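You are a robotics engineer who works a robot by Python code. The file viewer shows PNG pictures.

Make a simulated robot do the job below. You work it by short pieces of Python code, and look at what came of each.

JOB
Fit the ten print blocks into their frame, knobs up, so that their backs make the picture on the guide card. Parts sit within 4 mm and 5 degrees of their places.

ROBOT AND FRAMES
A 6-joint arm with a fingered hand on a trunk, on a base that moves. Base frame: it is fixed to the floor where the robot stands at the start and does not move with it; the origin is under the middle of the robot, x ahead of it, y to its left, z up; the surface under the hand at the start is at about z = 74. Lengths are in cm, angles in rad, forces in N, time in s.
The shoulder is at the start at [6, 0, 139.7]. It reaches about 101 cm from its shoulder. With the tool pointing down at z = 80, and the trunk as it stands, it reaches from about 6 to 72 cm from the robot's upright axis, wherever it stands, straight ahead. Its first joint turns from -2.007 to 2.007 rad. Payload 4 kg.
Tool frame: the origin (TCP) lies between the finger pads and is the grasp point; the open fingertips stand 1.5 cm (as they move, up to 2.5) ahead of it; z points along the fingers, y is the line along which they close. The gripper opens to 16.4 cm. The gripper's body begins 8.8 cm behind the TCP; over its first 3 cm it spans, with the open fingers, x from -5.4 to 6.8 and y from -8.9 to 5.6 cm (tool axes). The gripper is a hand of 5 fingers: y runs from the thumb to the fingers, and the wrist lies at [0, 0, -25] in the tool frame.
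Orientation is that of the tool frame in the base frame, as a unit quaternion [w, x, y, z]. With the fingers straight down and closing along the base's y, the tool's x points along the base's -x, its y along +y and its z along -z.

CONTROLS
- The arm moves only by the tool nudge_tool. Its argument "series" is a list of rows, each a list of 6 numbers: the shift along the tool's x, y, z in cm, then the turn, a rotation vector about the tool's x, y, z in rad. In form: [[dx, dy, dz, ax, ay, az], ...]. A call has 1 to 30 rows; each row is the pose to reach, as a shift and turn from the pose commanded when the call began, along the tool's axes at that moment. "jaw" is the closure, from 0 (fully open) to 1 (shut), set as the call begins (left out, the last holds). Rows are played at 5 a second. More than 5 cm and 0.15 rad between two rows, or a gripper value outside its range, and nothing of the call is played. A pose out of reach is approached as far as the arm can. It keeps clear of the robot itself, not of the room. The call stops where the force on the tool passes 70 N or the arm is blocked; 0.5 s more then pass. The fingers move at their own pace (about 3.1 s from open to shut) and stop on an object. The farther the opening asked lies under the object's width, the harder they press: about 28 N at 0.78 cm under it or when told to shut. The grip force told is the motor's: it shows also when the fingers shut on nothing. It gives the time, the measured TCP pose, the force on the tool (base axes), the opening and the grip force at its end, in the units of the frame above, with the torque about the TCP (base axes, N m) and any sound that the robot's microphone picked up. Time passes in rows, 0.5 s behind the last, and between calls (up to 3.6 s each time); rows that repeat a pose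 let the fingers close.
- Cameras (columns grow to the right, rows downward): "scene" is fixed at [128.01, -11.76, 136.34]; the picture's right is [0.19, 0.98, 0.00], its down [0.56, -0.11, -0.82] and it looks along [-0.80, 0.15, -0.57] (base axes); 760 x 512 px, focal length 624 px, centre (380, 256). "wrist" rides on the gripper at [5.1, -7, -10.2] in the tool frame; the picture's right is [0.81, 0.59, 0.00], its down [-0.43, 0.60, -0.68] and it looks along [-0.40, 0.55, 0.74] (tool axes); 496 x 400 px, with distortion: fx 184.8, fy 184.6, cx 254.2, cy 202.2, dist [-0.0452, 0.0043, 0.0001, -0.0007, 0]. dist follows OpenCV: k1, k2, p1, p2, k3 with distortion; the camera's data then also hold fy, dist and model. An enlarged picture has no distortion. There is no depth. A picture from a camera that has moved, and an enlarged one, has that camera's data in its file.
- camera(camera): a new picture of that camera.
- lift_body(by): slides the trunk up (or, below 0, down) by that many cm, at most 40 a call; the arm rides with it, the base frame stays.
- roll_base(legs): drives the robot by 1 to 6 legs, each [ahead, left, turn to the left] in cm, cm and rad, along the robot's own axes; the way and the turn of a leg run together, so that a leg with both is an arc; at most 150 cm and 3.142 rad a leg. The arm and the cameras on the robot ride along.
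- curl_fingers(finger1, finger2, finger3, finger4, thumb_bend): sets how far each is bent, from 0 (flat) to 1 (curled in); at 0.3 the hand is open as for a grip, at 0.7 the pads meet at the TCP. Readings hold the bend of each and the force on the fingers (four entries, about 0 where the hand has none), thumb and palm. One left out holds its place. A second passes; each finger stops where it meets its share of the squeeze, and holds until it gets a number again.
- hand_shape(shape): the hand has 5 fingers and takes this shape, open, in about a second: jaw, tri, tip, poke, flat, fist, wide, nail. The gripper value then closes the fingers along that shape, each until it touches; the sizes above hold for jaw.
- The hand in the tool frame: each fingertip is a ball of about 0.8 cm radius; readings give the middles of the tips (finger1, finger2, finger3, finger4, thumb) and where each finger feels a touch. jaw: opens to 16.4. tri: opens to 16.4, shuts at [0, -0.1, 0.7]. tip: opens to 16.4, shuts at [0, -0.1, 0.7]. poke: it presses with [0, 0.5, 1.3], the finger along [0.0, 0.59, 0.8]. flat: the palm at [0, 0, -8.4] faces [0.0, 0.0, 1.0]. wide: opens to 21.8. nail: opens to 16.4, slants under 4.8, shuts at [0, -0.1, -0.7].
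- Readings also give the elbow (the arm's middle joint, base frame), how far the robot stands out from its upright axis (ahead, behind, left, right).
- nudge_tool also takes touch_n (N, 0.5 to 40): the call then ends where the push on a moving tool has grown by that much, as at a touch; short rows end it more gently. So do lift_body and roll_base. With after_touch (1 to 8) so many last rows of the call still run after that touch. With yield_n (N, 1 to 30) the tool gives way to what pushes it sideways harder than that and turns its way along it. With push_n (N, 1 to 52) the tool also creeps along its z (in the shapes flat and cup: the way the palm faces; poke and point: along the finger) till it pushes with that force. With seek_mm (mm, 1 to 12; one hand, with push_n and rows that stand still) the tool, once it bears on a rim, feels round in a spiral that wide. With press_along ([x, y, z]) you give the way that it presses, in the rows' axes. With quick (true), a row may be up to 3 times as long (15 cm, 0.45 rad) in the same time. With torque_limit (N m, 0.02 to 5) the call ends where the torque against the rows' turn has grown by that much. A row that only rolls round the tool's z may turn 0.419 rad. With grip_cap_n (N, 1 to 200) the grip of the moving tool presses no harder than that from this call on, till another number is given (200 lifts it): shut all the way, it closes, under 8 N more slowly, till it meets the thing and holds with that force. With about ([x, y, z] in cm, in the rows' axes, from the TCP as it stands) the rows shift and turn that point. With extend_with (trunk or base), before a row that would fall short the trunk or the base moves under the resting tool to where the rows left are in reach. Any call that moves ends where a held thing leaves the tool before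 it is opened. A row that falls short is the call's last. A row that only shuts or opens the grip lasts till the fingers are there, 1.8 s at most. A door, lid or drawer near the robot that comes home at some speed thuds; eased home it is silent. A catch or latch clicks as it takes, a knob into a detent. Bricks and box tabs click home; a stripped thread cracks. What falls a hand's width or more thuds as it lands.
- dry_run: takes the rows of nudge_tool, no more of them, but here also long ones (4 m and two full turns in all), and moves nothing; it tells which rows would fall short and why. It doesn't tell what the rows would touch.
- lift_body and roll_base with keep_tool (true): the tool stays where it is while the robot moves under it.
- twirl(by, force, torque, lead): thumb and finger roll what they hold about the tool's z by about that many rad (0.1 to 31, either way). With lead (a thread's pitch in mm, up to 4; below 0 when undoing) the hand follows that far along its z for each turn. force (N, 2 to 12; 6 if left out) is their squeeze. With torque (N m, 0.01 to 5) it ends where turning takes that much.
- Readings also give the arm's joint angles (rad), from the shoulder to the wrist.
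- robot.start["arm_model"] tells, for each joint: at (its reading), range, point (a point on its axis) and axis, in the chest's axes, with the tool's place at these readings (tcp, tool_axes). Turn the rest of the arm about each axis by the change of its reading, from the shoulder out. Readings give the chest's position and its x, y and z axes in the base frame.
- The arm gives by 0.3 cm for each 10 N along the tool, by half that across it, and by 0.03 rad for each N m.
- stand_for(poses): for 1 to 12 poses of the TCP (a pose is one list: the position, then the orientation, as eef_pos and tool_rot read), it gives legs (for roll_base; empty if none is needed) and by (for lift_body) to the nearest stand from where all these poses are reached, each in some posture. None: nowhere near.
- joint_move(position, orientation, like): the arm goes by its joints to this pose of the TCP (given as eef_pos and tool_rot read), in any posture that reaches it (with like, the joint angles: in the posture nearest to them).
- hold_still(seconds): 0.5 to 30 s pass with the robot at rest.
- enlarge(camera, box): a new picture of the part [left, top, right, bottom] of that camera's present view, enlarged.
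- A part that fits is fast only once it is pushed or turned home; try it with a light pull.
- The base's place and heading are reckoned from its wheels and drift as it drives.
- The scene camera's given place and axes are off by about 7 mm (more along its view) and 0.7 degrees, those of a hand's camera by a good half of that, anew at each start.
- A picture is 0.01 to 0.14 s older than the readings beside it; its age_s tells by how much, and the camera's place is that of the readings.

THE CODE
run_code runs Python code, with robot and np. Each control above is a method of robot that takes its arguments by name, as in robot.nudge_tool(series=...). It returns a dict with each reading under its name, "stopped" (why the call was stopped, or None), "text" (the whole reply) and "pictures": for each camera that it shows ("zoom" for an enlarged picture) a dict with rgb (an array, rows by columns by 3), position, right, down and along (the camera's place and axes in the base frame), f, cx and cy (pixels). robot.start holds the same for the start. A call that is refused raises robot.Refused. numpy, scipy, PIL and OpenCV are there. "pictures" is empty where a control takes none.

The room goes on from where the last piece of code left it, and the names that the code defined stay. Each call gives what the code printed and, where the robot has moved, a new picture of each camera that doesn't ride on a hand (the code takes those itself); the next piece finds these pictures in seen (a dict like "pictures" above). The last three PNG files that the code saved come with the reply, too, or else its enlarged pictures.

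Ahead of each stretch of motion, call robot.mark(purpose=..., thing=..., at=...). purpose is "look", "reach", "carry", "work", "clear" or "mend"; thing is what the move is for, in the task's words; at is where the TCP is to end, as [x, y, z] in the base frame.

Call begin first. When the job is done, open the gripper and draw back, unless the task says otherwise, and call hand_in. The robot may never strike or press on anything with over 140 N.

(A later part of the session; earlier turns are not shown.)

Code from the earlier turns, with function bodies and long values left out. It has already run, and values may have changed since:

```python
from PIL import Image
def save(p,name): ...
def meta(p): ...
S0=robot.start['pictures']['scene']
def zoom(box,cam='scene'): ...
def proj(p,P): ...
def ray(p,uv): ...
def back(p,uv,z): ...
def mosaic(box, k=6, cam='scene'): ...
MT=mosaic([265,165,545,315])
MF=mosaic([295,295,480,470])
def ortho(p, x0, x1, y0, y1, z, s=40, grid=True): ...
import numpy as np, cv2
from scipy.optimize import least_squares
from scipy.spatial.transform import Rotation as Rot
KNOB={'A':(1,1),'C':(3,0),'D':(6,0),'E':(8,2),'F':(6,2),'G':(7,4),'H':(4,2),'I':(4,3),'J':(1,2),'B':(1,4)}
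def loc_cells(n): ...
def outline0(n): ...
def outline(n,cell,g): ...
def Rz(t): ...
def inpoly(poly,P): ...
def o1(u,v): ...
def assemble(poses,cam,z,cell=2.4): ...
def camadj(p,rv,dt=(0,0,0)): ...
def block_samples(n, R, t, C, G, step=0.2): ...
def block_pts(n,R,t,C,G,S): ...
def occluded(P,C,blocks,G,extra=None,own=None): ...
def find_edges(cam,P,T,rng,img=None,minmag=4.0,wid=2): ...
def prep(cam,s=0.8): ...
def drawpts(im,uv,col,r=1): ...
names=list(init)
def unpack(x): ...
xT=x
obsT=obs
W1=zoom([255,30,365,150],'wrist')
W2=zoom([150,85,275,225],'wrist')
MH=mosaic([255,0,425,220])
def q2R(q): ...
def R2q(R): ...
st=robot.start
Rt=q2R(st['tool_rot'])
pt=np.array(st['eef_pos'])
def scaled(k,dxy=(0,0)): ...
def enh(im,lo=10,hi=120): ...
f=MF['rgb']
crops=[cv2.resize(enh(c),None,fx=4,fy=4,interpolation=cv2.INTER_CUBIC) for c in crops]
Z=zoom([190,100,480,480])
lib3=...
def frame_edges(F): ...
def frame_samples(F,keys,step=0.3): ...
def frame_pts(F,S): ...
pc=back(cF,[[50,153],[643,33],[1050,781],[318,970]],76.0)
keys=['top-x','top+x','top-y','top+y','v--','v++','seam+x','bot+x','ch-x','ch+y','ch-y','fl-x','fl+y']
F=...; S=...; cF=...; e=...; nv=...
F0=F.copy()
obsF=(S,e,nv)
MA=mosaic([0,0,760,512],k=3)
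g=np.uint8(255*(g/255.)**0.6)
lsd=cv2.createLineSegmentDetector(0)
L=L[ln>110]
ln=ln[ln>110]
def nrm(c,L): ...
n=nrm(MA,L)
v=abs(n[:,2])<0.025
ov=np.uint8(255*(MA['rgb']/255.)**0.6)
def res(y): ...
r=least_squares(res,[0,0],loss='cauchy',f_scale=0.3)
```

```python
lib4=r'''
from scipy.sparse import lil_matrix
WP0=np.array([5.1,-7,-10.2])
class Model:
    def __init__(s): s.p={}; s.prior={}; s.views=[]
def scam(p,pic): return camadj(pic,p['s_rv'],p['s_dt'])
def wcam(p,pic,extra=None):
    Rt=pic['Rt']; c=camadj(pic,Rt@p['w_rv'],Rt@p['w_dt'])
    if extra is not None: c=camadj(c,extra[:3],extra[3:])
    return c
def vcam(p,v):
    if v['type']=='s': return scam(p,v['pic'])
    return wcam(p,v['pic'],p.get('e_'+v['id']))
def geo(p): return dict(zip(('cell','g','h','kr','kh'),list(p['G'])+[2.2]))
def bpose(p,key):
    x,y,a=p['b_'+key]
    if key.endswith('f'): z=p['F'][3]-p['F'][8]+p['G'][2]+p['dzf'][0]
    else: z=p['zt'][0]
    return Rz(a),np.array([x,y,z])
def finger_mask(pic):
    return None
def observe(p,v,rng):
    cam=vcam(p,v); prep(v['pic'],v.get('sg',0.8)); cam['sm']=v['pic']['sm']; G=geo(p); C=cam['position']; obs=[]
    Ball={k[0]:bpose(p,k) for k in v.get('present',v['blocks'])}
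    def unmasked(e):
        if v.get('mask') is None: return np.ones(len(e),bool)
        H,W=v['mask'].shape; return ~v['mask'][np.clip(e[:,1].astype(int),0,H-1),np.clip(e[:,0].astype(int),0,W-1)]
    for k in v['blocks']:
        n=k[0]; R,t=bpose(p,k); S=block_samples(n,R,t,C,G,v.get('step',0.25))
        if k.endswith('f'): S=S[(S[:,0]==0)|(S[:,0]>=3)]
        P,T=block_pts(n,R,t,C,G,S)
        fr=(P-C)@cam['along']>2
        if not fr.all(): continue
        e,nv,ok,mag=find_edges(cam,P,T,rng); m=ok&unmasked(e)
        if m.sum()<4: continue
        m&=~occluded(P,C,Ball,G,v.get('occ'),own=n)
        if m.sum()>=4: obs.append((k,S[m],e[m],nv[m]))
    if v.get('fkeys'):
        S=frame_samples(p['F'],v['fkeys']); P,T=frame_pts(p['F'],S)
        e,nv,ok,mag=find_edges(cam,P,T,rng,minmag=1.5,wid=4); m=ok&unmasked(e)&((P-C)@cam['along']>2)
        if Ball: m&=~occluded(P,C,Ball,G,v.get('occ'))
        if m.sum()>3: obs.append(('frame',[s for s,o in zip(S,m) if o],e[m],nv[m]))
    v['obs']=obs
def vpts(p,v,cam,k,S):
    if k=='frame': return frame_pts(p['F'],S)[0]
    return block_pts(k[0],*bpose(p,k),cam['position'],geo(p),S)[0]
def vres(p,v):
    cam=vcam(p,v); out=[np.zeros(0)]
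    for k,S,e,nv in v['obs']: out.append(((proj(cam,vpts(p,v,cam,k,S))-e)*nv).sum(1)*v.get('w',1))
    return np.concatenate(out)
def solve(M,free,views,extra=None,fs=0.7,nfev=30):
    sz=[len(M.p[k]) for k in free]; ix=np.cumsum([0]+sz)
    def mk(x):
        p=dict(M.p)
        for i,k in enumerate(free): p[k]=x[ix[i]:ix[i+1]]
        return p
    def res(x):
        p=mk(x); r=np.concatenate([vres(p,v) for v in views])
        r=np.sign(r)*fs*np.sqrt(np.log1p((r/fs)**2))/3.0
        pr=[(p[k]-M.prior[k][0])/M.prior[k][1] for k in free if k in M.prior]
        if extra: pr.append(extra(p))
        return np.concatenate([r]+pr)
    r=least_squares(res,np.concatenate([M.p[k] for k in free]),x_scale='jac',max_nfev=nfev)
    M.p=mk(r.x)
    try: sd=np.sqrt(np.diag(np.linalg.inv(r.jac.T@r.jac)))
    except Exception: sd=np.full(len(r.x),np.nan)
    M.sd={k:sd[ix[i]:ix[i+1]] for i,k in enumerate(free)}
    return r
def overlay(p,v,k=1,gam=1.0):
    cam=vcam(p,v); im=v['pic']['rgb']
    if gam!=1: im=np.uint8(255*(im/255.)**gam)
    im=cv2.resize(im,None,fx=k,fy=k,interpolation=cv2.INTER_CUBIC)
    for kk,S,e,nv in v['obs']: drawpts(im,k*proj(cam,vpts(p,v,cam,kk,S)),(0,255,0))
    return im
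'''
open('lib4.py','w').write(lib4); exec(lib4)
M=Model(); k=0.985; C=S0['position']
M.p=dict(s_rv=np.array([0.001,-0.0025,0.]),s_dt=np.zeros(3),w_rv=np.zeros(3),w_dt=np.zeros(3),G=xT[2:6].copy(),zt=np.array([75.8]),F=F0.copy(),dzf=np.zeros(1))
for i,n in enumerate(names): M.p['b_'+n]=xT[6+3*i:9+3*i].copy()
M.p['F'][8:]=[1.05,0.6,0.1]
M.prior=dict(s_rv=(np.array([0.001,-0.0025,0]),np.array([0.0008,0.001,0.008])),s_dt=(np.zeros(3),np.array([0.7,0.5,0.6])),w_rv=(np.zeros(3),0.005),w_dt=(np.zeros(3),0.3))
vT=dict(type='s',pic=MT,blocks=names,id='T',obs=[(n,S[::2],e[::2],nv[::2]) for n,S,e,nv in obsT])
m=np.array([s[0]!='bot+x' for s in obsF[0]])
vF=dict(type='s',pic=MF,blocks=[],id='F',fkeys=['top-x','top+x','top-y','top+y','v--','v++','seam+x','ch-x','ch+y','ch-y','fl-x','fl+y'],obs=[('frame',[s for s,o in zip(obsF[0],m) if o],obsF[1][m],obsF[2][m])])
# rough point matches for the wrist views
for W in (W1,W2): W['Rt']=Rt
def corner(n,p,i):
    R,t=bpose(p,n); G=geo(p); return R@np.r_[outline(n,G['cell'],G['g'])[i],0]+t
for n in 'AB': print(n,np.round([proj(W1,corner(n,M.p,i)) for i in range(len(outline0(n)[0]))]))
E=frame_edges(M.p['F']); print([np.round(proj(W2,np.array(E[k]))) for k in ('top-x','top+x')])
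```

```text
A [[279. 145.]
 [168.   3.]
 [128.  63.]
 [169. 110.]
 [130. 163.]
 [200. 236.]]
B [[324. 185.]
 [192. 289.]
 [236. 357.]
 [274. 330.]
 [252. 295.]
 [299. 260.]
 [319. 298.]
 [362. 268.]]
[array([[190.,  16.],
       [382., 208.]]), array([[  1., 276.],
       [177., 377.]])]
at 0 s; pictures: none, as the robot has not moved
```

```python
ptsW1={('A',0):(256,179),('A',1):(149,48),('A',2):(112,101),('A',3):(150,146),('A',4):(116,194),('A',5):(182,263),
       ('B',0):(300,218),('B',1):(175,312),('B',2):(219,376),('B',3):(254,352),('B',6):(298,322),('B',7):(338,294)}
def ex(p):
    c1=wcam(p,W1); c2=wcam(p,W2); E=frame_edges(p['F'])
    r=[proj(c1,corner(n,p,i))-np.array(uv) for (n,i),uv in ptsW1.items()]
    r+=[proj(c2,E['top-x'][0])-[208.5,21],proj(c2,E['top-x'][1])-[391,210],proj(c2,E['top+x'][1])-[183,378]]
    return np.concatenate(r)/1.5
# fingertip centres seen in the scene (middle of each tip's rounded end, MH pixels)
tipsMH={0:(347,884),2:(886,1115),3:(438,1238),4:(106,1068)}
tl=np.array(st['fingertips']); rad=tl[:,:2]/np.linalg.norm(tl[:,:2],axis=1)[:,None]
M.p['tipo']=np.array([0.2,-0.2]); M.prior['tipo']=(np.array([0.2,-0.2]),np.array([0.3,0.12]))
def extips(p):
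    c=scam(p,MH); return np.concatenate([proj(c,pt+Rt@(tl[i]+np.r_[rad[i]*p['tipo'][0],p['tipo'][1]]))-np.array(uv) for i,uv in tipsMH.items()])/5
free=['s_rv','s_dt','w_rv','w_dt','G','zt','F','tipo']+['b_'+n for n in names]
r=solve(M,free,[vT,vF],extra=lambda p:np.r_[ex(p),extips(p)])
def show():
    for k in ('s_rv','s_dt','w_rv','w_dt','G','zt','F','tipo'):
        if k in M.p: print(k,np.round(M.p[k],4),'+-',np.round(M.sd.get(k,0),4))
show(); print(np.round(ex(M.p)*1.5,1),np.round(extips(M.p)*5,1))
m1=np.zeros(W1['rgb'].shape[:2],bool); m1[:,372:]=True; m1[260:,372:405]=False
m2=np.zeros(W2['rgb'].shape[:2],bool); m2[:,:150]=True
vW1=dict(type='w',pic=W1,blocks=list('ABE'),id='W1',mask=m1,sg=0.6); vW2=dict(type='w',pic=W2,blocks=[],id='W2',mask=m2,fkeys=['top+x','top-y','top+y','bot-x'],sg=0.6)
for rng in (3,2):
    for v in (vW1,vW2): observe(M.p,v,rng)
    r=solve(M,free,[vT,vF,vW1,vW2],extra=extips)
show(); print(np.round(extips(M.p)*5,1))
for n in names: print(n,np.round(M.p['b_'+n][:2],2),round(np.degrees(M.p['b_'+n][2]),1))
Image.fromarray(np.hstack([overlay(M.p,vW1,2),overlay(M.p,vW2,2,0.7)])).save('fit.png')
```

```text
s_rv [ 0.0009 -0.0025 -0.009 ] +- [nan nan nan]
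s_dt [ 0.1532  0.101  -0.426 ] +- [nan nan nan]
w_rv [ 0.0016 -0.0001  0.0016] +- [nan nan nan]
w_dt [-0.4807  0.016  -0.0429] +- [nan nan nan]
G [2.4081 0.0786 1.6047 0.6455] +- [nan nan nan nan]
zt [75.976] +- [nan]
F [ 6.983300e+01 -2.550000e-02  1.092000e-01  7.575580e+01  2.492080e+01
  1.528670e+01  2.173990e+01  1.215550e+01  1.073600e+00 -4.493976e+03
  1.353000e-01] +- [nan nan nan nan nan nan nan nan nan nan nan]
tipo [ 0.1854 -0.2253] +- [nan nan]
[ 0.6  0.1  0.4 -0.3 -0.   0.7  1.3 -0.3 -1.4 -0.2 -0.2 -0.2  0.  -1.3
  0.4  0.7 -0.3  0.2  0.  -0.1 -0.9  0.4 -0.4  0.6 -1.2  0.5  1.   0.9
  0.5 -1.6] [ 1.4 -4.4  1.3  2.3  2.1 -2.4  1.3  5.1]
s_rv [ 0.0012 -0.0025 -0.0061] +- [nan nan nan]
s_dt [ 0.4443  0.3036 -0.2698] +- [nan nan nan]
w_rv [0.0003 0.0008 0.001 ] +- [nan nan nan]
w_dt [-0.074   0.005   0.2002] +- [nan nan nan]
G [2.4268 0.0755 1.6235 0.6521] +- [nan nan nan nan]
zt [75.6361] +- [nan]
F [ 6.96689000e+01  1.04600000e-01  1.12100000e-01  7.54852000e+01
  2.50948000e+01  1.53997000e+01  2.19020000e+01  1.22443000e+01
  1.08520000e+00 -1.18020828e+06  1.38600000e-01] +- [nan nan nan nan nan nan nan nan nan nan nan]
tipo [ 0.2114 -0.2429] +- [nan nan]
[ 1.4 -4.2 -0.6  3.2 -0.2 -2.2  0.4  4.8]
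A [45.12 -2.97] -75.8
B [45.55  4.26] 3.7
C [30.58  1.29] 107.3
D [33.48 -4.88] 16.2
E [35.57  9.47] -80.0
F [26.47 13.21] 198.2
G [25.   24.89] 109.5
H [29.77 25.09] 21.6
I [37.68 29.33] 13.3
J [39.29 20.7 ] 189.3
at 0 s; pictures: fit.png
```

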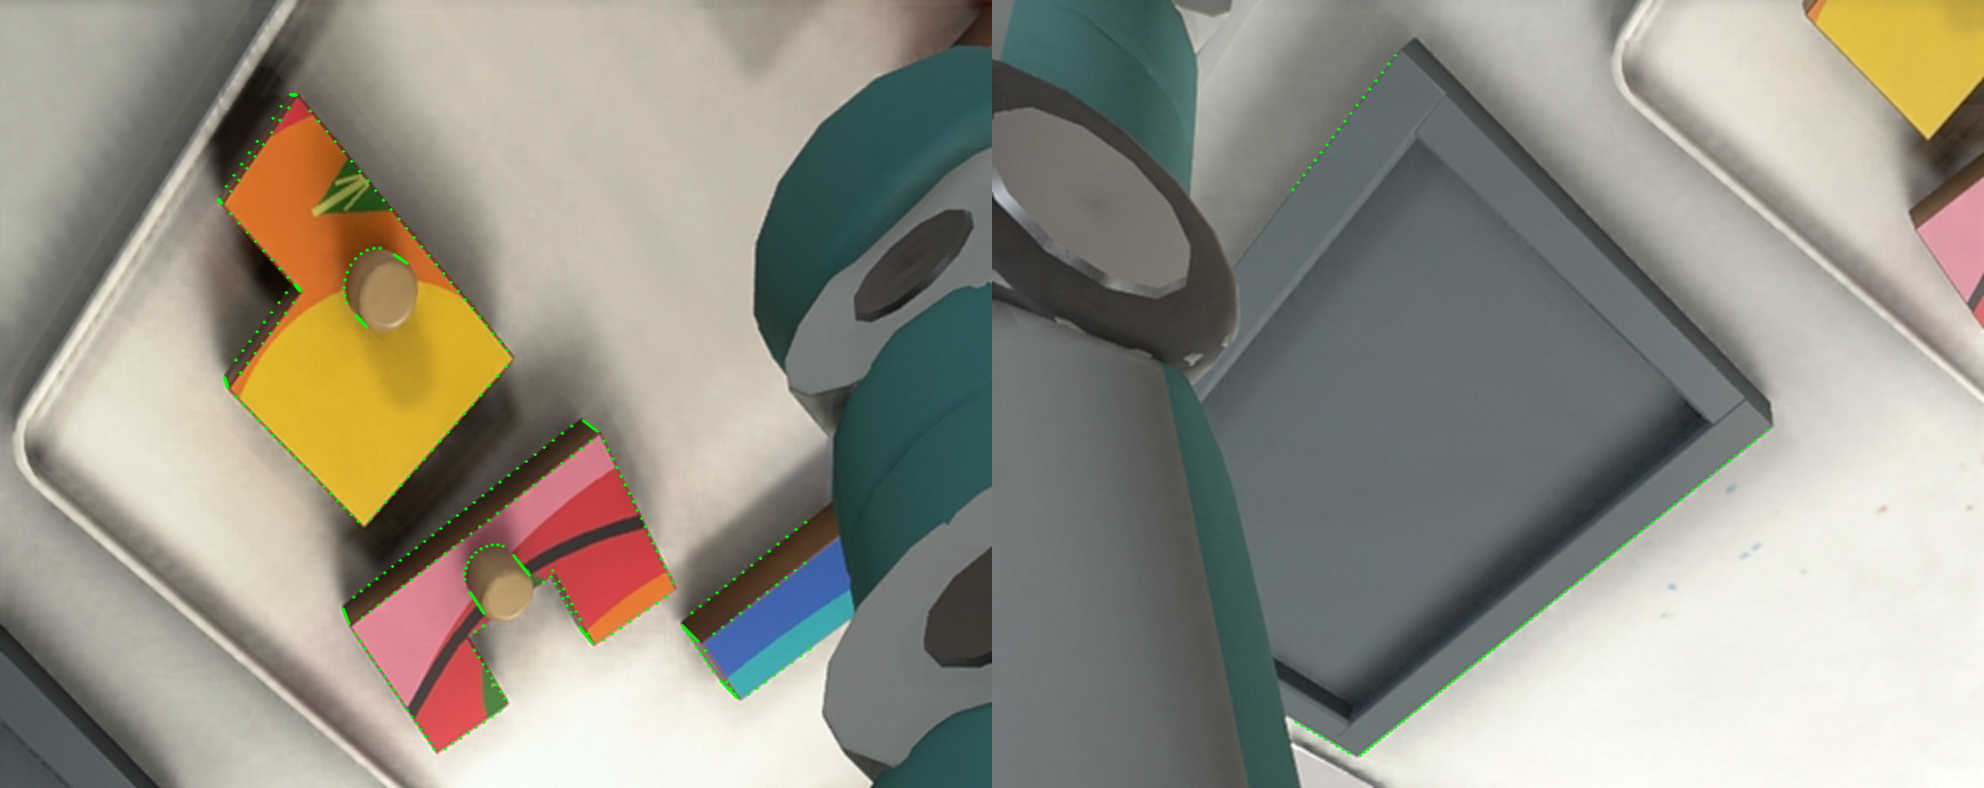

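```python
M.p['F'][9]=0.6
M.prior['F']=(np.r_[0,0,0,0,0,0,0,0,1.07,0.6,0.13],np.r_[1e3,1e3,1e3,1e3,1e3,1e3,1e3,1e3,0.1,0.05,0.05])
vW2['fkeys']=['top+x','top-y','top+y','bot-x']
for rng in (4,2):
    for v in (vW1,vW2): observe(M.p,v,rng)
    r=solve(M,free,[vT,vF,vW1,vW2],extra=extips)
show()
def Rtool(psi): return Rz(np.radians(psi))@np.diag([-1.,1,-1])
def target(n,p=None):
    p=p or M.p; F=p['F']; c=p['G'][0]; k=KNOB[n]
    return (Rz(F[2])@np.array([(k[0]-4)*c,(2-k[1])*c,0]))[:2]+F[:2]
for n in names: print(n,np.round(target(n),2),round(np.degrees(M.p['F'][2]-M.p['b_'+n][2]),1))
poses=[[*target('E'),78,*R2q(Rtool(-30))],[*target('E'),82,*R2q(Rtool(-30))],[*target('G'),78,*R2q(Rtool(-116))],[*M.p['b_F'][:2],78,*R2q(Rtool(-180))],[*M.p['b_F'][:2],83,*R2q(Rtool(-180))],[*M.p['b_C'][:2],83,*R2q(Rtool(-70))],[*M.p['b_G'][:2],83,*R2q(Rtool(-13))],[*M.p['b_G'][:2],78,*R2q(Rtool(-13))]]
print(robot.stand_for(poses=[[float(a) for a in p] for p in poses]))
```

```text
s_rv [ 0.0012 -0.0025 -0.0061] +- [0.0007 0.0009 0.0033]
s_dt [ 0.4333  0.3108 -0.276 ] +- [0.5584 0.261  0.3008]
w_rv [0.0003 0.0004 0.0011] +- [0.0038 0.0028 0.0034]
w_dt [-0.0724  0.0027  0.1914] +- [0.286  0.1379 0.1744]
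G [2.4261 0.0755 1.623  0.652 ] +- [0.0212 0.0083 0.0196 0.0097]
zt [75.6474] +- [0.2924]
F [69.6992  0.0987  0.1122 75.52   25.0778 15.389  21.8836 12.2354  1.0827
  0.5992  0.1364] +- [0.2585 0.0893 0.0034 0.2951 0.204  0.125  0.1832 0.0998 0.0212 0.0498
 0.0209]
tipo [ 0.2102 -0.2417] +- [0.0951 0.113 ]
A [62.19  1.69] 82.3
B [63.01 -5.54] 2.7
C [66.74  4.65] -100.9
D [73.98  5.46] -9.8
E [79.34  1.19] 86.4
F [74.52  0.64] -191.8
G [77.48 -3.91] -103.1
H [69.7  0.1] -15.2
I [69.97 -2.31] -6.8
J [62.47 -0.72] -182.9
{'stopped': None, 'text': 'legs: [[7.5, -22.5, 0.0]]\nby: -30.0', 'legs': [[7.5, -22.5, 0.0]], 'by': -30.0, 'pictures': {}}
at 0 s; pictures: scene
```

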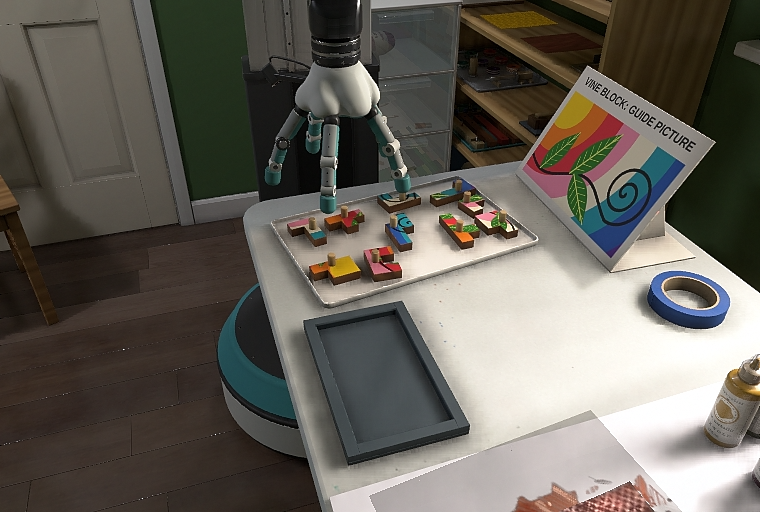

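```python
for p in poses:
    p=[float(a) for a in p]
    print(np.round(p[:3],1),robot.stand_for(poses=[p])['text'].replace('\n',' '))
def rel(p0,R0,p,R):
    return [float(a) for a in np.r_[R0.T@(np.asarray(p)-p0),Rot.from_matrix(R0.T@R).as_rotvec()]]
for p in poses[:6]:
    print(np.round(p[:3],1),robot.dry_run(series=[rel(pt,Rt,p[:3],q2R(p[3:]))])['text'])
```

```text
[79.3  1.2 78. ] legs: [[37.5, -45.0, 0.0]] by: -20.0
[79.3  1.2 82. ] legs: [[37.5, -45.0, 0.0]] by: -20.0
[77.5 -3.9 78. ] legs: [[22.5, -37.5, 0.0]] by: -30.0
[26.5 13.2 78. ] legs: [] by: 0.0
[26.5 13.2 83. ] legs: [] by: 0.0
[30.6  1.3 83. ] legs: [] by: 0.0
[25.  24.9 83. ] legs: [] by: 0.0
[25.  24.9 78. ] legs: [] by: 0.0
[79.3  1.2 78. ] would fall short: row 1 (row 1: the arm is stretched; short by 5.8 cm and 0.087 rad; the last pose is in reach with the trunk moved by -20.0 cm; with extend_with the robot looks for a place from which the rows are in reach)
fingertips at the last pose, as now bent (base frame): [[70.5, 3.0, 77.4], [78.3, 10.1, 77.4], [87.5, 4.9, 77.4], [85.3, -5.5, 77.4], [74.8, -6.6, 77.4]]
[79.3  1.2 82. ] would fall short: row 1 (row 1: the arm is stretched; short by 4.2 cm and 0.07 rad; the last pose is in reach with the trunk moved by -15.0 cm; with extend_with the robot looks for a place from which the rows are in reach)
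fingertips at the last pose, as now bent (base frame): [[70.5, 3.0, 81.4], [78.3, 10.1, 81.4], [87.5, 4.9, 81.4], [85.3, -5.5, 81.4], [74.8, -6.6, 81.4]]
[77.5 -3.9 78. ] would fall short: row 1 (row 1: the arm is stretched; short by 4.2 cm and 0.262 rad; the last pose is in reach with the trunk moved by -15.0 cm; with extend_with the robot looks for a place from which the rows are in reach)
fingertips at the last pose, as now bent (base frame): [[78.6, 4.9, 77.4], [86.3, -2.3, 77.4], [81.7, -11.9, 77.4], [71.2, -10.3, 77.4], [69.3, 0.0, 77.4]]
[26.5 13.2 78. ] every row is in reach
fingertips at the last pose, as now bent (base frame): [[34.9, 15.9, 77.3], [31.7, 5.8, 77.3], [21.1, 5.8, 77.3], [17.9, 15.9, 77.3], [26.4, 22.1, 77.3]]
[26.5 13.2 83. ] every row is in reach
fingertips at the last pose, as now bent (base frame): [[34.9, 15.9, 82.3], [31.7, 5.8, 82.3], [21.1, 5.8, 82.3], [17.9, 15.9, 82.3], [26.4, 22.1, 82.3]]
[30.6  1.3 83. ] every row is in reach
fingertips at the last pose, as now bent (base frame): [[25.0, 8.2, 82.3], [35.6, 8.7, 82.3], [39.2, -1.3, 82.3], [30.8, -7.8, 82.3], [22.1, -1.9, 82.3]]
at 0 s; pictures: scene
```

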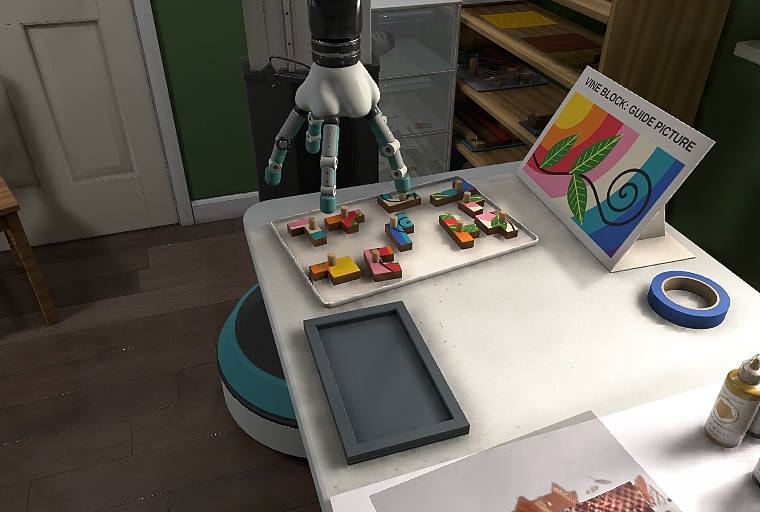

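```python
LOG=[]
def rep(r,keys=('t','eef_pos','tool_rot','force','ft_torque','grip_width','finger_force','stopped')):
    global last
    last=r; LOG.append({k:v for k,v in r.items() if k!='pictures'})
    print(' | '.join(f'{k}={r.get(k)}' for k in keys))
robot.mark(purpose='reach',thing='print block (red and pink, U shape)',at=[45.5,4.3,78.0])
r=robot.lift_body(by=-22,keep_tool=True); print(r['text'])
r=robot.hand_shape(shape='tri'); print(r['text']); rep(r)
```

```text
t: 3.7
eef_pos: [52.65, -1.93, 96.72]
tool_rot: [-0.001, 0.001, 1.0, 0.0]
force: [0.1, 0.2, -0.2]
ft_torque: [-0.01, 0.02, 0.0]
grip_width: 16.41
finger_force: 0.2
shape: jaw
bend: [0.3, 0.3, 0.3, 0.3, 0.3]
finger forces: [0.1, 0.0, 0.0, 0.0, 0.0, 0.1]
fingertips: [[8.5, -2.79, 0.66], [5.36, 7.28, 0.7], [-5.29, 7.28, 0.72], [-8.44, -2.77, 0.68], [-0.03, -9.01, 0.75]]
joint angles: [0.042, 0.37, 0.0, 2.033, -0.002, 0.738, -1.611]
elbow: [22.59, -0.79, 149.31]
trunk travel left (down, up): [-70.5, 28.5]
robot x, y, heading: [-0.03, 0.48, 0.0]
stands out: [62.2, 30.8, 30.8, 30.8]
chest position: [0.17, 0.08, 117.73]
chest axes: [[1.0, 0.0, -0.0013], [0.0, 1.0, -0.0008], [0.0013, 0.0008, 1.0]]
t: 4.6
eef_pos: [52.57, -1.91, 96.85]
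tool_rot: [-0.001, 0.001, 1.0, 0.0]
force: [-0.5, -0.9, -0.2]
ft_torque: [-0.02, -0.02, 0.01]
grip_width: 16.41
finger_force: 0.1
shape: tri
bend: [0.03, 0.3, 0.3, 0.03, 0.24]
finger forces: [0.0, 0.0, 0.0, 0.0, 0.0, 0.0]
fingertips: [[11.04, -3.56, -0.85], [5.36, 7.28, 0.7], [-5.29, 7.28, 0.72], [-10.98, -3.67, -0.8], [-0.03, -9.01, 0.75]]
joint angles: [0.042, 0.372, 0.0, 2.033, -0.002, 0.737, -1.611]
elbow: [22.59, -0.79, 149.31]
trunk travel left (down, up): [-70.5, 28.5]
robot x, y, heading: [-0.03, 0.48, 0.0]
stands out: [64.9, 30.8, 30.8, 30.8]
chest position: [0.18, 0.08, 117.74]
chest axes: [[1.0, 0.0, -0.0013], [0.0, 1.0, -0.0008], [0.0013, 0.0008, 1.0]]
t=4.6 | eef_pos=[52.57, -1.91, 96.85] | tool_rot=[-0.001, 0.001, 1.0, 0.0] | force=[-0.5, -0.9, -0.2] | ft_torque=[-0.02, -0.02, 0.01] | grip_width=16.41 | finger_force=0.1 | stopped=None
at 5 s; pictures: scene
```

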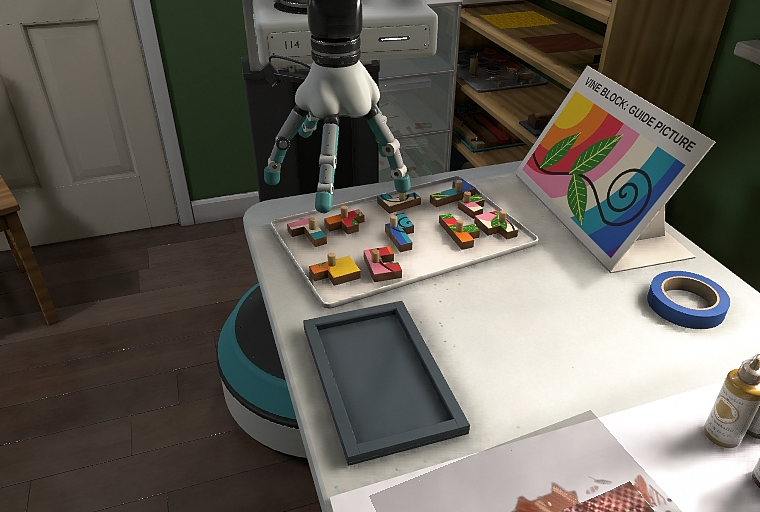

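```python
# knob height
c=scam(M.p,MT); ov=MT['rgb'].copy(); an=np.linspace(0,2*np.pi,30)
for n in 'AB':
    R,t=bpose(M.p,n)
    for kh,col in ((2.0,(0,255,0)),(2.2,(255,0,0))):
        drawpts(ov,proj(c,t+np.stack([0.65*np.cos(an),0.65*np.sin(an),0*an+kh],1)),col)
Image.fromarray(cv2.resize(ov[490:630,350:720],None,fx=4,fy=4,interpolation=cv2.INTER_CUBIC)).save('fit.png')
SP=np.array([[11.04,-3.56,0],[-10.98,-3.67,0]])
def clear(xy,psi,others):
    if not others: return 99,99
    R=Rtool(psi); O=np.array(others)
    a=min(np.linalg.norm(O-(xy+(R@s*f)[:2]),axis=1).min() for s in SP for f in (1,0.9))
    b=min(np.linalg.norm(O-(xy+(R@(np.array([np.cos(t),np.sin(t),0])*2.1))[:2]),axis=1).min() for t in np.radians([54,126,270]))
    return a,b
DEL={n:np.degrees(M.p['F'][2]-M.p['b_'+n][2]) for n in names}
def plan(order,psi0=0,placed=(),verbose=True):
    grid=np.arange(-250,111,5); best={psi0:(0,[])}; placed=list(placed)
    for i,n in enumerate(order):
        rest=[M.p['b_'+m][:2] for m in order[i+1:]]; pl=[target(m) for m in placed]; nb={}
        xy=M.p['b_'+n][:2]; q1=-np.degrees(np.arctan2(xy[1],xy[0]-6))
        for d in ([DEL[n]] if abs(DEL[n])<160 else [DEL[n],DEL[n]+360]):
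            for ps in grid:
                pe=ps+d
                if not(-250-q1<ps<70-q1 and -245<pe<65): continue
                a,b=clear(xy,ps,rest); a2,b2=clear(target(n),pe,pl)
                if min(a,a2)<2.7 or min(b,b2)<2.35: continue
                f=[xy[1]+(Rtool(ps)@s)[1] for s in SP]
                if max(f)>37: continue
                cst,path=min((v[0]+abs(ps-k)**1.3+abs(d)**1.3,v[1]) for k,v in best.items())
                if pe not in nb or cst<nb[pe][0]: nb[pe]=(cst,path+[(n,int(ps),round(pe),*np.round([a,b,a2,b2],1))])
        best=nb; placed.append(n)
        if not best: return (1e9,[])
    return min(best.values())
for o in ('BJAIHCDFGE','BJACIHDFEG','BJAIHCFDEG','ABJIHCDFGE','BJACHIDFGE'):
    c,pth=plan(o); print(o,round(c)); print([tuple(float(x) if not isinstance(x,str) else x for x in a) for a in pth])
```

```text
BJAIHCDFGE 1000000000
[]
BJACIHDFEG 1000000000
[]
BJAIHCFDEG 1000000000
[]
ABJIHCDFGE 3553
[('A', -25.0, 57.0, 3.4, 5.2, 99.0, 99.0), ('B', 60.0, 63.0, 9.9, 9.6, 8.3, 5.4), ('J', 90.0, -93.0, 5.1, 7.4, 6.5, 2.4), ('I', -55.0, -62.0, 10.3, 6.9, 3.3, 5.6), ('H', -55.0, -70.0, 5.2, 3.2, 6.8, 2.5), ('C', -60.0, -161.0, 4.1, 6.0, 6.5, 3.6), ('D', -150.0, -160.0, 8.1, 12.9, 3.2, 5.0), ('F', -145.0, 23.0, 8.5, 7.7, 3.1, 3.0), ('G', 35.0, -68.0, 18.3, 16.6, 3.3, 4.9), ('E', -65.0, 21.0, 99.0, 99.0, 3.4, 3.5)]
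BJACHIDFGE 1000000000
[]
at 5 s; pictures: fit.png
```

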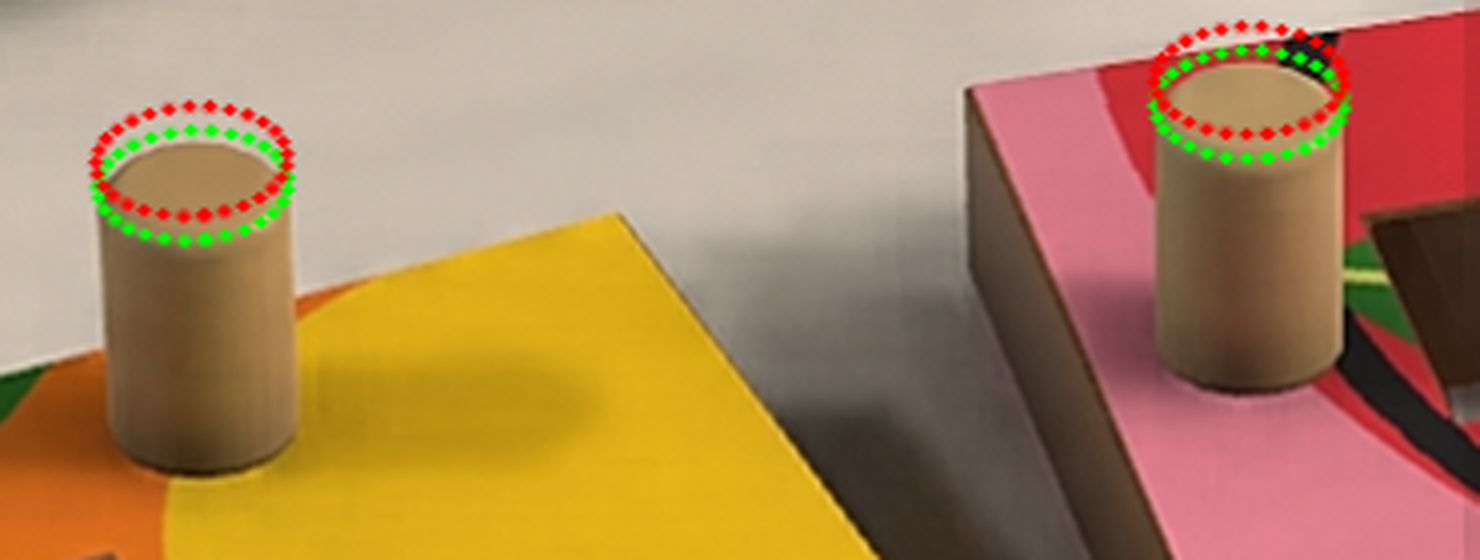

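```python
def plan_all(psi0=0,done=(),amin=2.9,bmin=2.4,first=None):
    todo=[n for n in names if n not in done]; opts={}
    for n in todo:
        xy=M.p['b_'+n][:2]; q1=-np.degrees(np.arctan2(xy[1],xy[0]-6)); L=[]
        d0=(np.degrees(M.p['F'][2]-M.p['b_'+n][2])+180)%360-180
        for d in ([d0] if abs(d0)<160 else [d0,d0-360*np.sign(d0)]):
            for ps in np.arange(-250,121,5):
                pe=ps+d
                if not(-245-q1<ps<65-q1 and -240<pe<62): continue
                if max(xy[1]+(Rtool(ps)@s)[1] for s in SP)>37: continue
                bad=lambda ab: ab[0]<amin or ab[1]<bmin
                if done and bad(clear(target(n),pe,[target(m) for m in done])): continue
                need=sum(1<<j for j,m in enumerate(todo) if m!=n and bad(clear(xy,ps,[M.p['b_'+m][:2]])))
                forb=sum(1<<j for j,m in enumerate(todo) if m!=n and bad(clear(target(n),pe,[target(m)])))
                L.append((ps,pe,need,forb))
        opts[n]=np.array(L)
    best={0:[(np.array([0.]),np.array([float(psi0)]),[[]])]}
    for s in range(1<<len(todo)):
        if s not in best: continue
        cs=np.concatenate([b[0] for b in best[s]]); ys=np.concatenate([b[1] for b in best[s]]); ps=sum([b[2] for b in best[s]],[])
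        if s==(1<<len(todo))-1: i=cs.argmin(); return cs[i],ps[i]
        for j,n in enumerate(todo):
            if s>>j&1 or (s==0 and first and n not in first): continue
            o=opts[n]; o=o[((o[:,2].astype(int)&~s)==0)&((o[:,3].astype(int)&s)==0)]
            if not len(o): continue
            Cc=cs[None]+abs(o[:,0:1]-ys[None])**1.3; i=Cc.argmin(1)
            best.setdefault(s|1<<j,[]).append((Cc.min(1)+abs(o[:,1]-o[:,0])**1.3,o[:,1],[ps[a]+[(n,int(b[0]),round(b[1]))] for a,b in zip(i,o)]))
for f in ('A','B',None): print(plan_all(first=f))
```

```text
(np.float64(3304.7692240000656), [('A', -25, 57), ('I', 55, 48), ('G', 50, -53), ('H', -55, -70), ('C', -70, -171), ('F', -175, -7), ('D', -10, -20), ('E', -25, 61), ('J', 75, -108), ('B', -110, -107)])
(np.float64(3199.952238651686), [('B', 0, 3), ('J', 0, -183), ('I', -185, -192), ('F', -195, -27), ('D', -25, -35), ('G', -35, -138), ('A', -140, -58), ('H', -55, -70), ('C', -70, -171), ('E', -170, -84)])
(np.float64(3196.1686302853723), [('D', 0, -10), ('J', -10, -193), ('I', -190, -197), ('F', -195, -27), ('E', -25, 61), ('G', 60, -43), ('H', -45, -60), ('B', -60, -57), ('C', -55, -156), ('A', -155, -73)])
at 5 s; pictures: none, as the robot has not moved
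```

```python
cmd_p=np.array(last['eef_pos']); cmd_R=q2R(last['tool_rot'])
def yaw_of(R): return np.degrees(np.arctan2(-R[0,1],R[1,1]))
def play(poses,**kw):
    """poses: list of (p,R) in the base frame; played as one call from the commanded pose"""
    global cmd_p,cmd_R
    rows=[rel(cmd_p,cmd_R,p,R) for p,R in poses]
    r=robot.nudge_tool(series=rows,**kw)
    if r['stopped'] or 'push_n' in kw: cmd_p=np.array(r['eef_pos']); cmd_R=q2R(r['tool_rot'])
    else: cmd_p,cmd_R=np.array(poses[-1][0],float),poses[-1][1]
    rep(r); print('   err to cmd',np.round(np.array(r['eef_pos'])-cmd_p,2),'yaw',round(yaw_of(q2R(r['tool_rot'])),2),'sound' ,r.get('sound'))
    return r
def sm(s): return s*s*(3-2*s)
def line(p1,R1,n,p0=None,R0=None,ease=True):
    p0=cmd_p if p0 is None else p0; R0=cmd_R if R0 is None else R0
    rv=Rot.from_matrix(R1@R0.T).as_rotvec(); out=[]
    for i in range(1,n+1):
        s=sm(i/n) if ease else i/n
        out.append((p0+(np.asarray(p1)-p0)*s,Rot.from_rotvec(rv*s).as_matrix()@R0))
    return out
robot.mark(purpose='reach',thing='print block (red and pink, U shape)',at=[45.55,4.26,77.9])
r=play(line([*M.p['b_B'][:2],81.5],Rtool(0),11),jaw=0.8)
print(r['text'])
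w=robot.camera(camera='wrist')['pictures']['wrist']; save(w,'wrist.png')
MH2=mosaic([300,170,450,300]); save(MH2,'MH2.png')
```

```text
t=8.0 | eef_pos=[45.44, 4.27, 81.41] | tool_rot=[-0.001, 0.001, 1.0, 0.0] | force=[0.2, -0.1, -0.5] | ft_torque=[0.02, 0.04, 0.0] | grip_width=3.24 | finger_force=0.1 | stopped=None
   err to cmd [-0.12  0.02 -0.09] yaw -0.11 sound None
t: 8.0
eef_pos: [45.44, 4.27, 81.41]
tool_rot: [-0.001, 0.001, 1.0, 0.0]
force: [0.2, -0.1, -0.5]
ft_torque: [0.02, 0.04, 0.0]
grip_width: 3.24
finger_force: 0.1
shape: tri
bend: [0.0, 0.62, 0.62, 0.0, 0.62]
finger forces: [0.0, 0.0, 0.0, 0.0, 0.0, 0.0]
fingertips: [[11.27, -3.6, -1.1], [1.42, 1.96, 0.74], [-1.39, 1.96, 0.65], [-11.2, -3.52, -0.99], [-0.01, -2.44, 0.65]]
joint angles: [-0.106, 0.628, 0.0, 2.213, -0.002, 0.3, -1.463]
elbow: [29.55, 2.22, 143.71]
joints allow a turn about the tool's z of: [4.363, -1.571]
trunk travel left (down, up): [-70.5, 28.5]
robot x, y, heading: [-0.03, 0.48, 0.0]
stands out: [58.0, 30.8, 30.8, 30.8]
chest position: [0.18, 0.11, 117.74]
chest axes: [[1.0, 0.0, -0.0014], [0.0, 1.0, -0.001], [0.0014, 0.001, 1.0]]
at 8 s; pictures: scene, wrist.png, MH2.png
```

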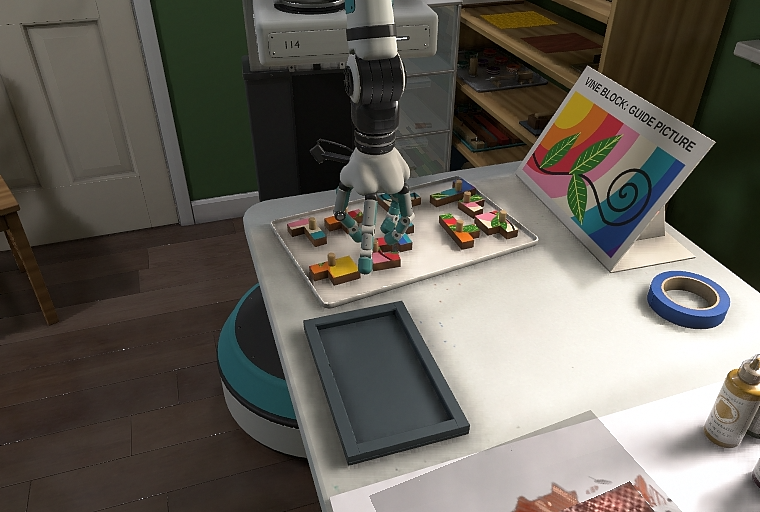

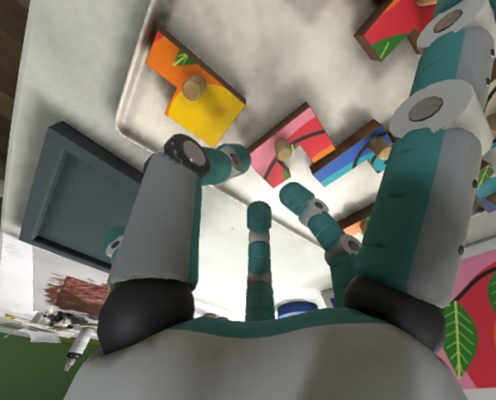

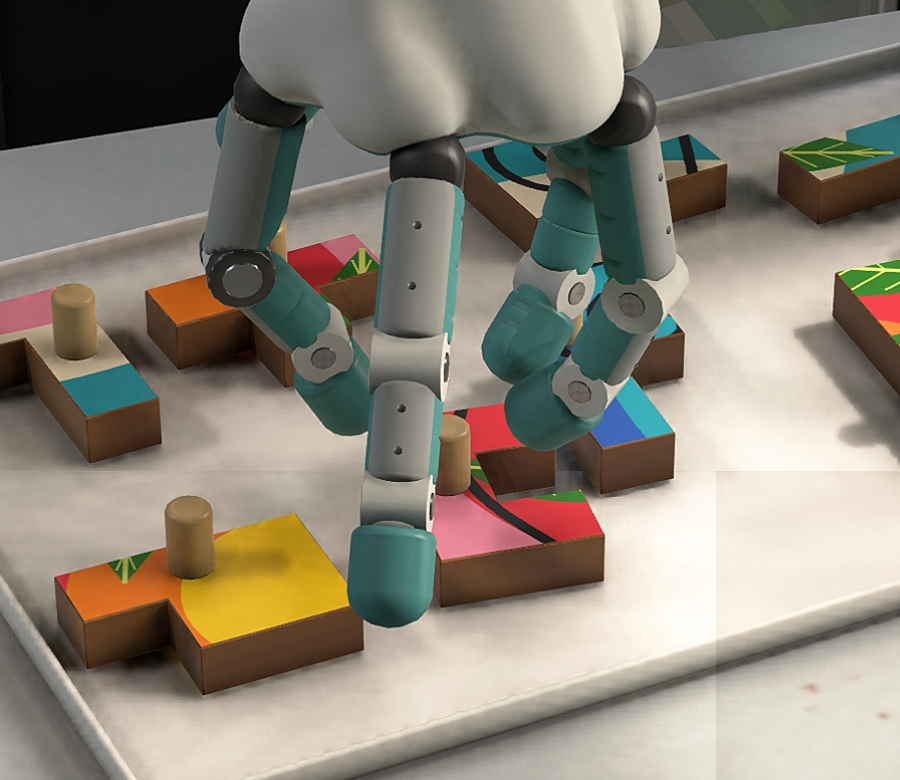

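```python
WAX=None
def camaxes(p): return np.stack([p['right'],p['down'],p['along']],1)
WAX=np.mean([q2R([-0.001,0.001,1.0,0.0]).T@camaxes(p) for p in (W1,w)],0); print(np.round(WAX,4))
u_,s_,v_=np.linalg.svd(WAX); WAX=u_@v_
def toolR(pic):
    u,s,v=np.linalg.svd(camaxes(pic)@WAX.T); return u@v
HANDPOLY=[[(60,400),(95,345),(95,305),(108,278),(143,162),(163,133),(186,129),(207,144),(240,139),(254,158),(248,177),(206,189),(203,290),(200,316),(243,316),(244,205),(258,197),(273,205),(276,316),(330,305),(325,260),(298,222),(276,200),(280,182),(300,178),(330,203),(358,235),(385,130),(408,85),(415,35),(432,0),(496,0),(496,100),(487,145),(452,300),(450,345),(480,400)]]
def wmask(pic,raw,polys):
    m0=np.zeros((400,496),np.uint8)
    for p in polys: cv2.fillPoly(m0,[np.int32(p)],1)
    H,W=pic['rgb'].shape[:2]; U,V=np.meshgrid(np.arange(W)+.5,np.arange(H)+.5)
    uv=proj(raw,pic['position']+ray(pic,np.stack([U,V],-1))).astype(np.float32)-.5
    return cv2.remap(m0,uv[...,0],uv[...,1],cv2.INTER_NEAREST,borderValue=0)>0
def wzoom(raw,P,polys,pad=6):
    raw['Rt']=toolR(raw); uv=proj(wcam(M.p,raw),P)
    l,t=uv.min(0)-pad; r,b=uv.max(0)+pad
    l,t,r,b=max(l,0),max(t,0),min(r,496),min(b,400)
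    if r-l<15 or b-t<15: return None
    z=zoom([l,t,np.ceil(r),np.ceil(b)],'wrist'); z['Rt']=raw['Rt']; z['mask']=wmask(z,raw,polys); return z
def bbox_pts(key,p=None):
    p=p or M.p; R,t=bpose(p,key); G=geo(p); o=outline(key[0],G['cell'],G['g'])
    return np.concatenate([np.c_[o,np.full(len(o),z)] for z in (0,-G['h'])]+[[[0,0,2.0]]])@R.T+t
def sheet(ims,name,cols=3):
    H=max(i.shape[0] for i in ims); W=max(i.shape[1] for i in ims); rows=-(-len(ims)//cols)
    out=np.zeros((rows*H,min(cols,len(ims))*W,3),np.uint8)
    for k,i in enumerate(ims): out[k//cols*H:k//cols*H+i.shape[0],k%cols*W:k%cols*W+i.shape[1]]=i
    Image.fromarray(out).save(name)
def geo(p): return dict(zip(('cell','g','h','kr','kh'),list(p['G'])+[2.0]))
V2=[]
M.p['e_p2']=np.zeros(6); ESD=np.r_[0.001,0.001,0.001,0.03,0.03,0.03]; M.prior['e_p2']=(np.zeros(6),ESD)
M.p['e_p1']=np.zeros(6); M.prior['e_p1']=(np.zeros(6),ESD); vW1['id']='p1'; vW2['id']='p1'
for n in 'ABCE':
    z=wzoom(w,bbox_pts(n),HANDPOLY); V2.append(dict(type='w',pic=z,blocks=[n],present=names,id='p2',mask=z['mask'],sg=0.8,w=0.6))
E=frame_edges(M.p['F']); z=wzoom(w,np.array([E['top-x'],E['top+x']]).reshape(-1,3),HANDPOLY)
V2.append(dict(type='w',pic=z,blocks=[],id='p2',mask=z['mask'],fkeys=['top+x','top-y','top+y','bot-x'],sg=0.7,w=0.8))
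for v in V2: observe(M.p,v,12 if v['blocks'] else 5)
sheet([overlay(M.p,v) for v in V2],'fit0.png')
free+=['e_p1','e_p2']
for rng in (10,5,3):
    for v in V2: observe(M.p,v,rng if v['blocks'] else min(rng,4))
    r=solve(M,free,[vT,vF,vW1,vW2]+V2,extra=extips,fs=rng/4)
show(); print([round(np.median(abs(vres(M.p,v))),2) for v in [vT,vF,vW1,vW2]+V2], M.p['b_B'],M.sd['b_B'],M.p['e_p2'])
sheet([overlay(M.p,v) for v in V2],'fit.png')
```

```text
[[ 0.8101 -0.4317 -0.3968]
 [ 0.5864  0.5976  0.5469]
 [ 0.0011 -0.6757  0.7373]]
s_rv [ 0.0011 -0.0027 -0.0062] +- [0.0007 0.0008 0.003 ]
s_dt [ 0.1623  0.3334 -0.3998] +- [0.3502 0.2319 0.214 ]
w_rv [ 0.0013 -0.0009  0.0016] +- [0.0022 0.0013 0.003 ]
w_dt [-0.1368  0.0673  0.1637] +- [0.252  0.0942 0.1649]
G [2.4158 0.0756 1.6165 0.6477] +- [0.0108 0.0073 0.0149 0.0073]
zt [75.8016] +- [0.1819]
F [6.97280e+01 6.99000e-02 1.12100e-01 7.56811e+01 2.49536e+01 1.53141e+01
 2.17714e+01 1.21750e+01 1.07570e+00 5.95300e-01 1.35100e-01] +- [0.2509 0.0802 0.0031 0.1872 0.0945 0.0574 0.092  0.0466 0.019  0.0445
 0.0205]
tipo [ 0.1801 -0.2423] +- [0.0808 0.1121]
[np.float64(0.25), np.float64(0.19), np.float64(0.24), np.float64(0.1), np.float64(0.31), np.float64(0.85), np.float64(0.35), np.float64(0.24), np.float64(0.09)] [45.70136363  4.20790003  0.06358092] [0.25307624 0.07493142 0.00533542] [ 0.00022525  0.00022448  0.00011453 -0.01036804  0.0064072   0.00346275]
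at 8 s; pictures: fit0.png, fit.png
```

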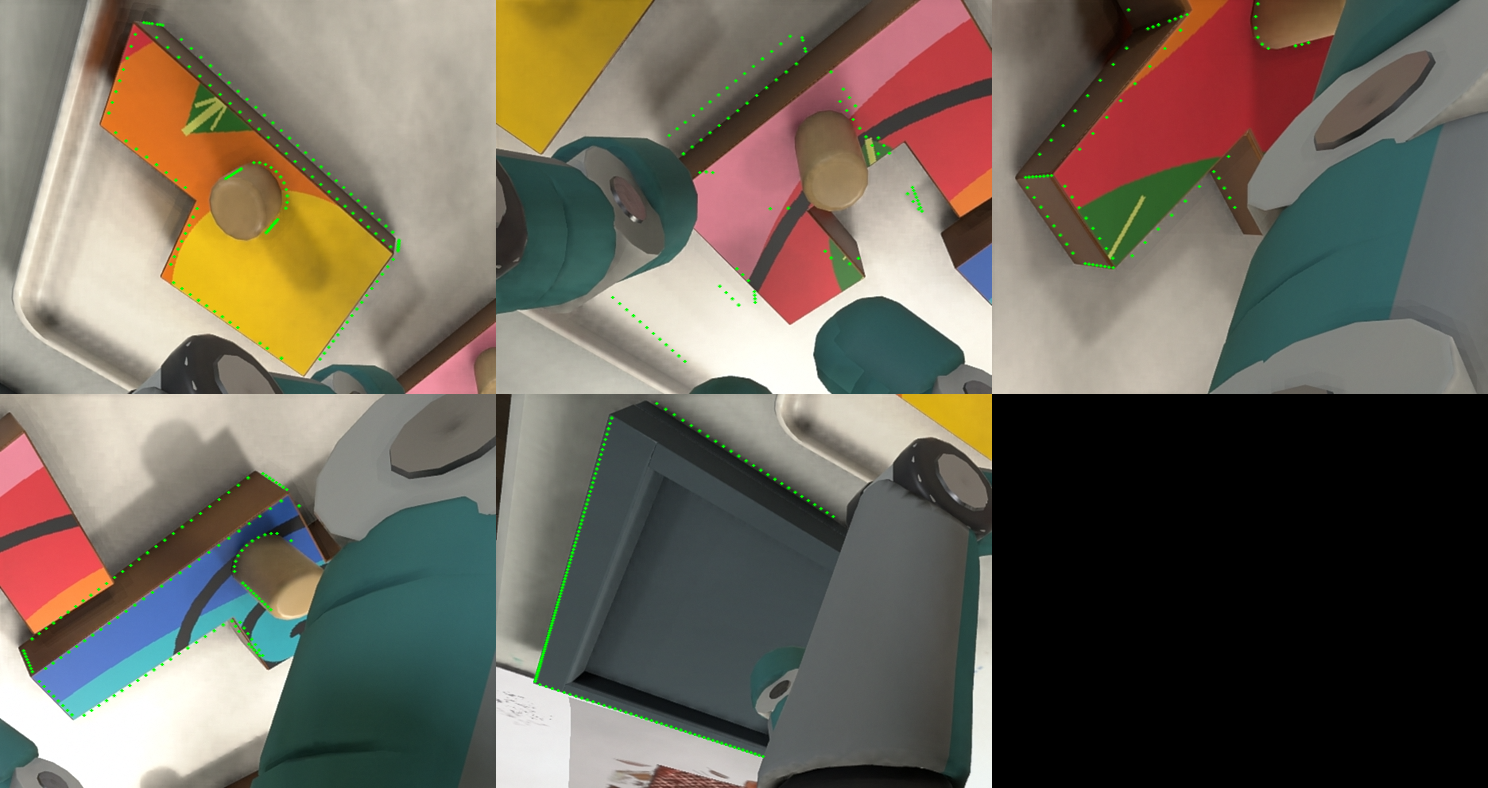

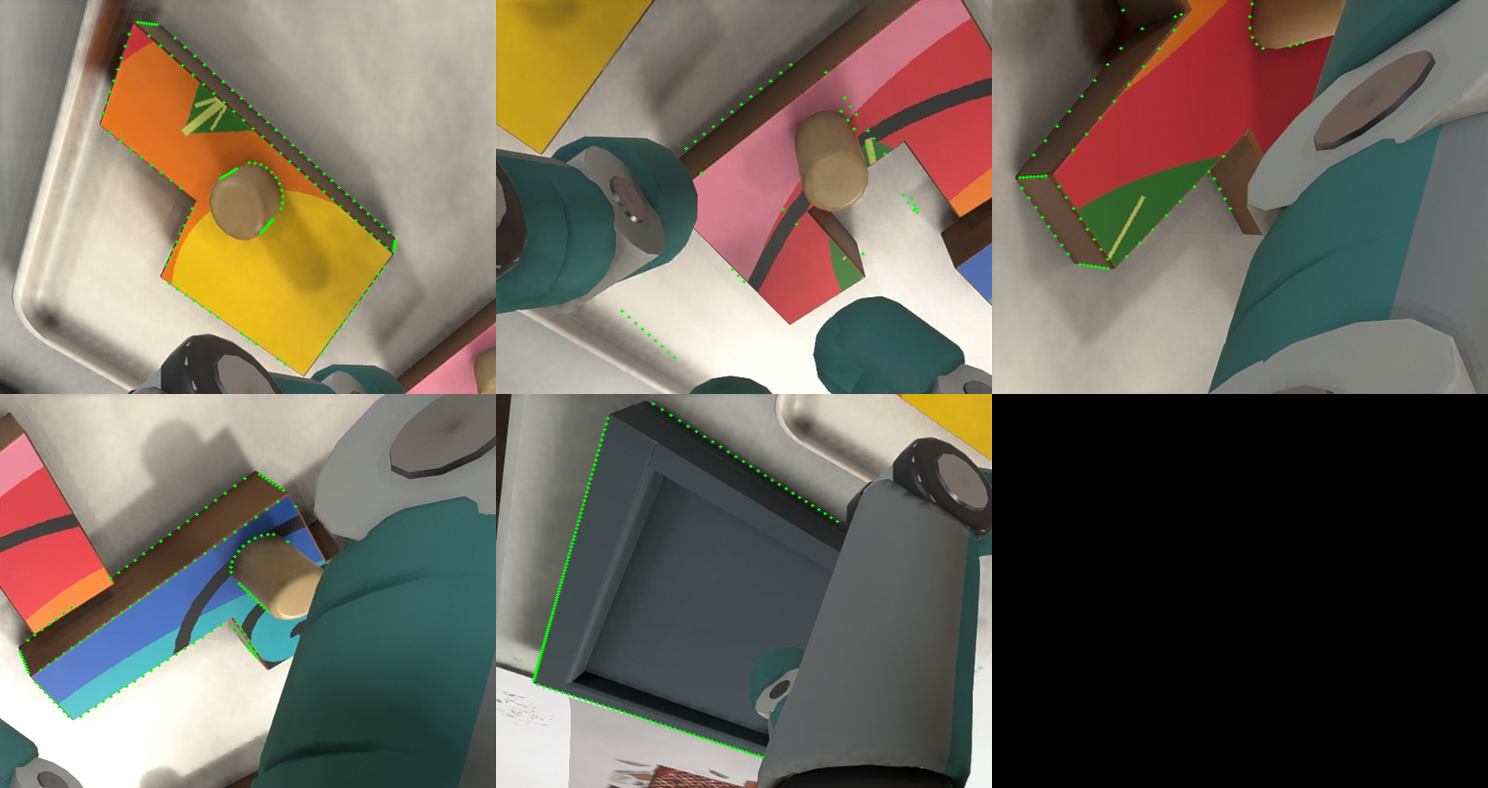

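```python
for v in V2: print({k:(np.round(x,2) if k in('position',) else x) for k,x in v['pic'].items() if k in ('f','cx','cy','fy','position','dist','model')},v['pic']['rgb'].shape)
uv=proj(wcam(M.p,w),bbox_pts('B')); print(uv.min(0),uv.max(0))
z=zoom([242,95,342,194],'wrist'); print(meta(z),z['rgb'].shape)
z2=zoom([230,85,360,205],'wrist'); print(meta(z2),z2['rgb'].shape)
ims=[]
for q in (V2[1]['pic'],z,z2):
    q['Rt']=w['Rt']; im=q['rgb'].copy(); c=wcam(M.p,q); R,t=bpose(M.p,'B'); S=block_samples('B',R,t,c['position'],geo(M.p))
    drawpts(im,proj(c,block_pts('B',R,t,c['position'],geo(M.p),S)[0]),(0,255,0)); ims.append(im)
sheet(ims,'fit.png')
```

```text
{'position': array([40.31, -2.7 , 91.54]), 'f': 517.8, 'cx': 417.4, 'cy': 529.8} (394, 496, 3)
{'position': array([40.31, -2.7 , 91.54]), 'f': 770.8, 'cx': 214.4, 'cy': 382.6} (394, 496, 3)
{'position': array([40.31, -2.7 , 91.54]), 'f': 612.8, 'cx': -323.0, 'cy': 759.6} (394, 496, 3)
{'position': array([40.31, -2.7 , 91.54]), 'f': 648.4, 'cx': -175.5, 'cy': 379.1} (394, 496, 3)
{'position': array([40.31, -2.7 , 91.54]), 'f': 411.7, 'cx': 600.9, 'cy': 198.8} (394, 496, 3)
[217.41396561 118.44715231] [304.24908458 198.4836382 ]
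{'position': array([40.31, -2.7 , 91.54]), 'right': array([-8.089e-01,  5.880e-01,  1.000e-04]), 'down': array([0.4346, 0.5977, 0.6737]), 'along': array([ 0.396 ,  0.545 , -0.7391]), 'f': 714.3, 'cx': 97.3, 'cy': 425.9, 'age_s': 0.033} (394, 496, 3)
{'position': array([40.31, -2.7 , 91.54]), 'right': array([-8.089e-01,  5.880e-01,  1.000e-04]), 'down': array([0.4346, 0.5977, 0.6737]), 'along': array([ 0.396 ,  0.545 , -0.7391]), 'f': 586.3, 'cx': 113.1, 'cy': 385.1, 'age_s': 0.033} (394, 496, 3)
at 8 s; pictures: fit.png
```

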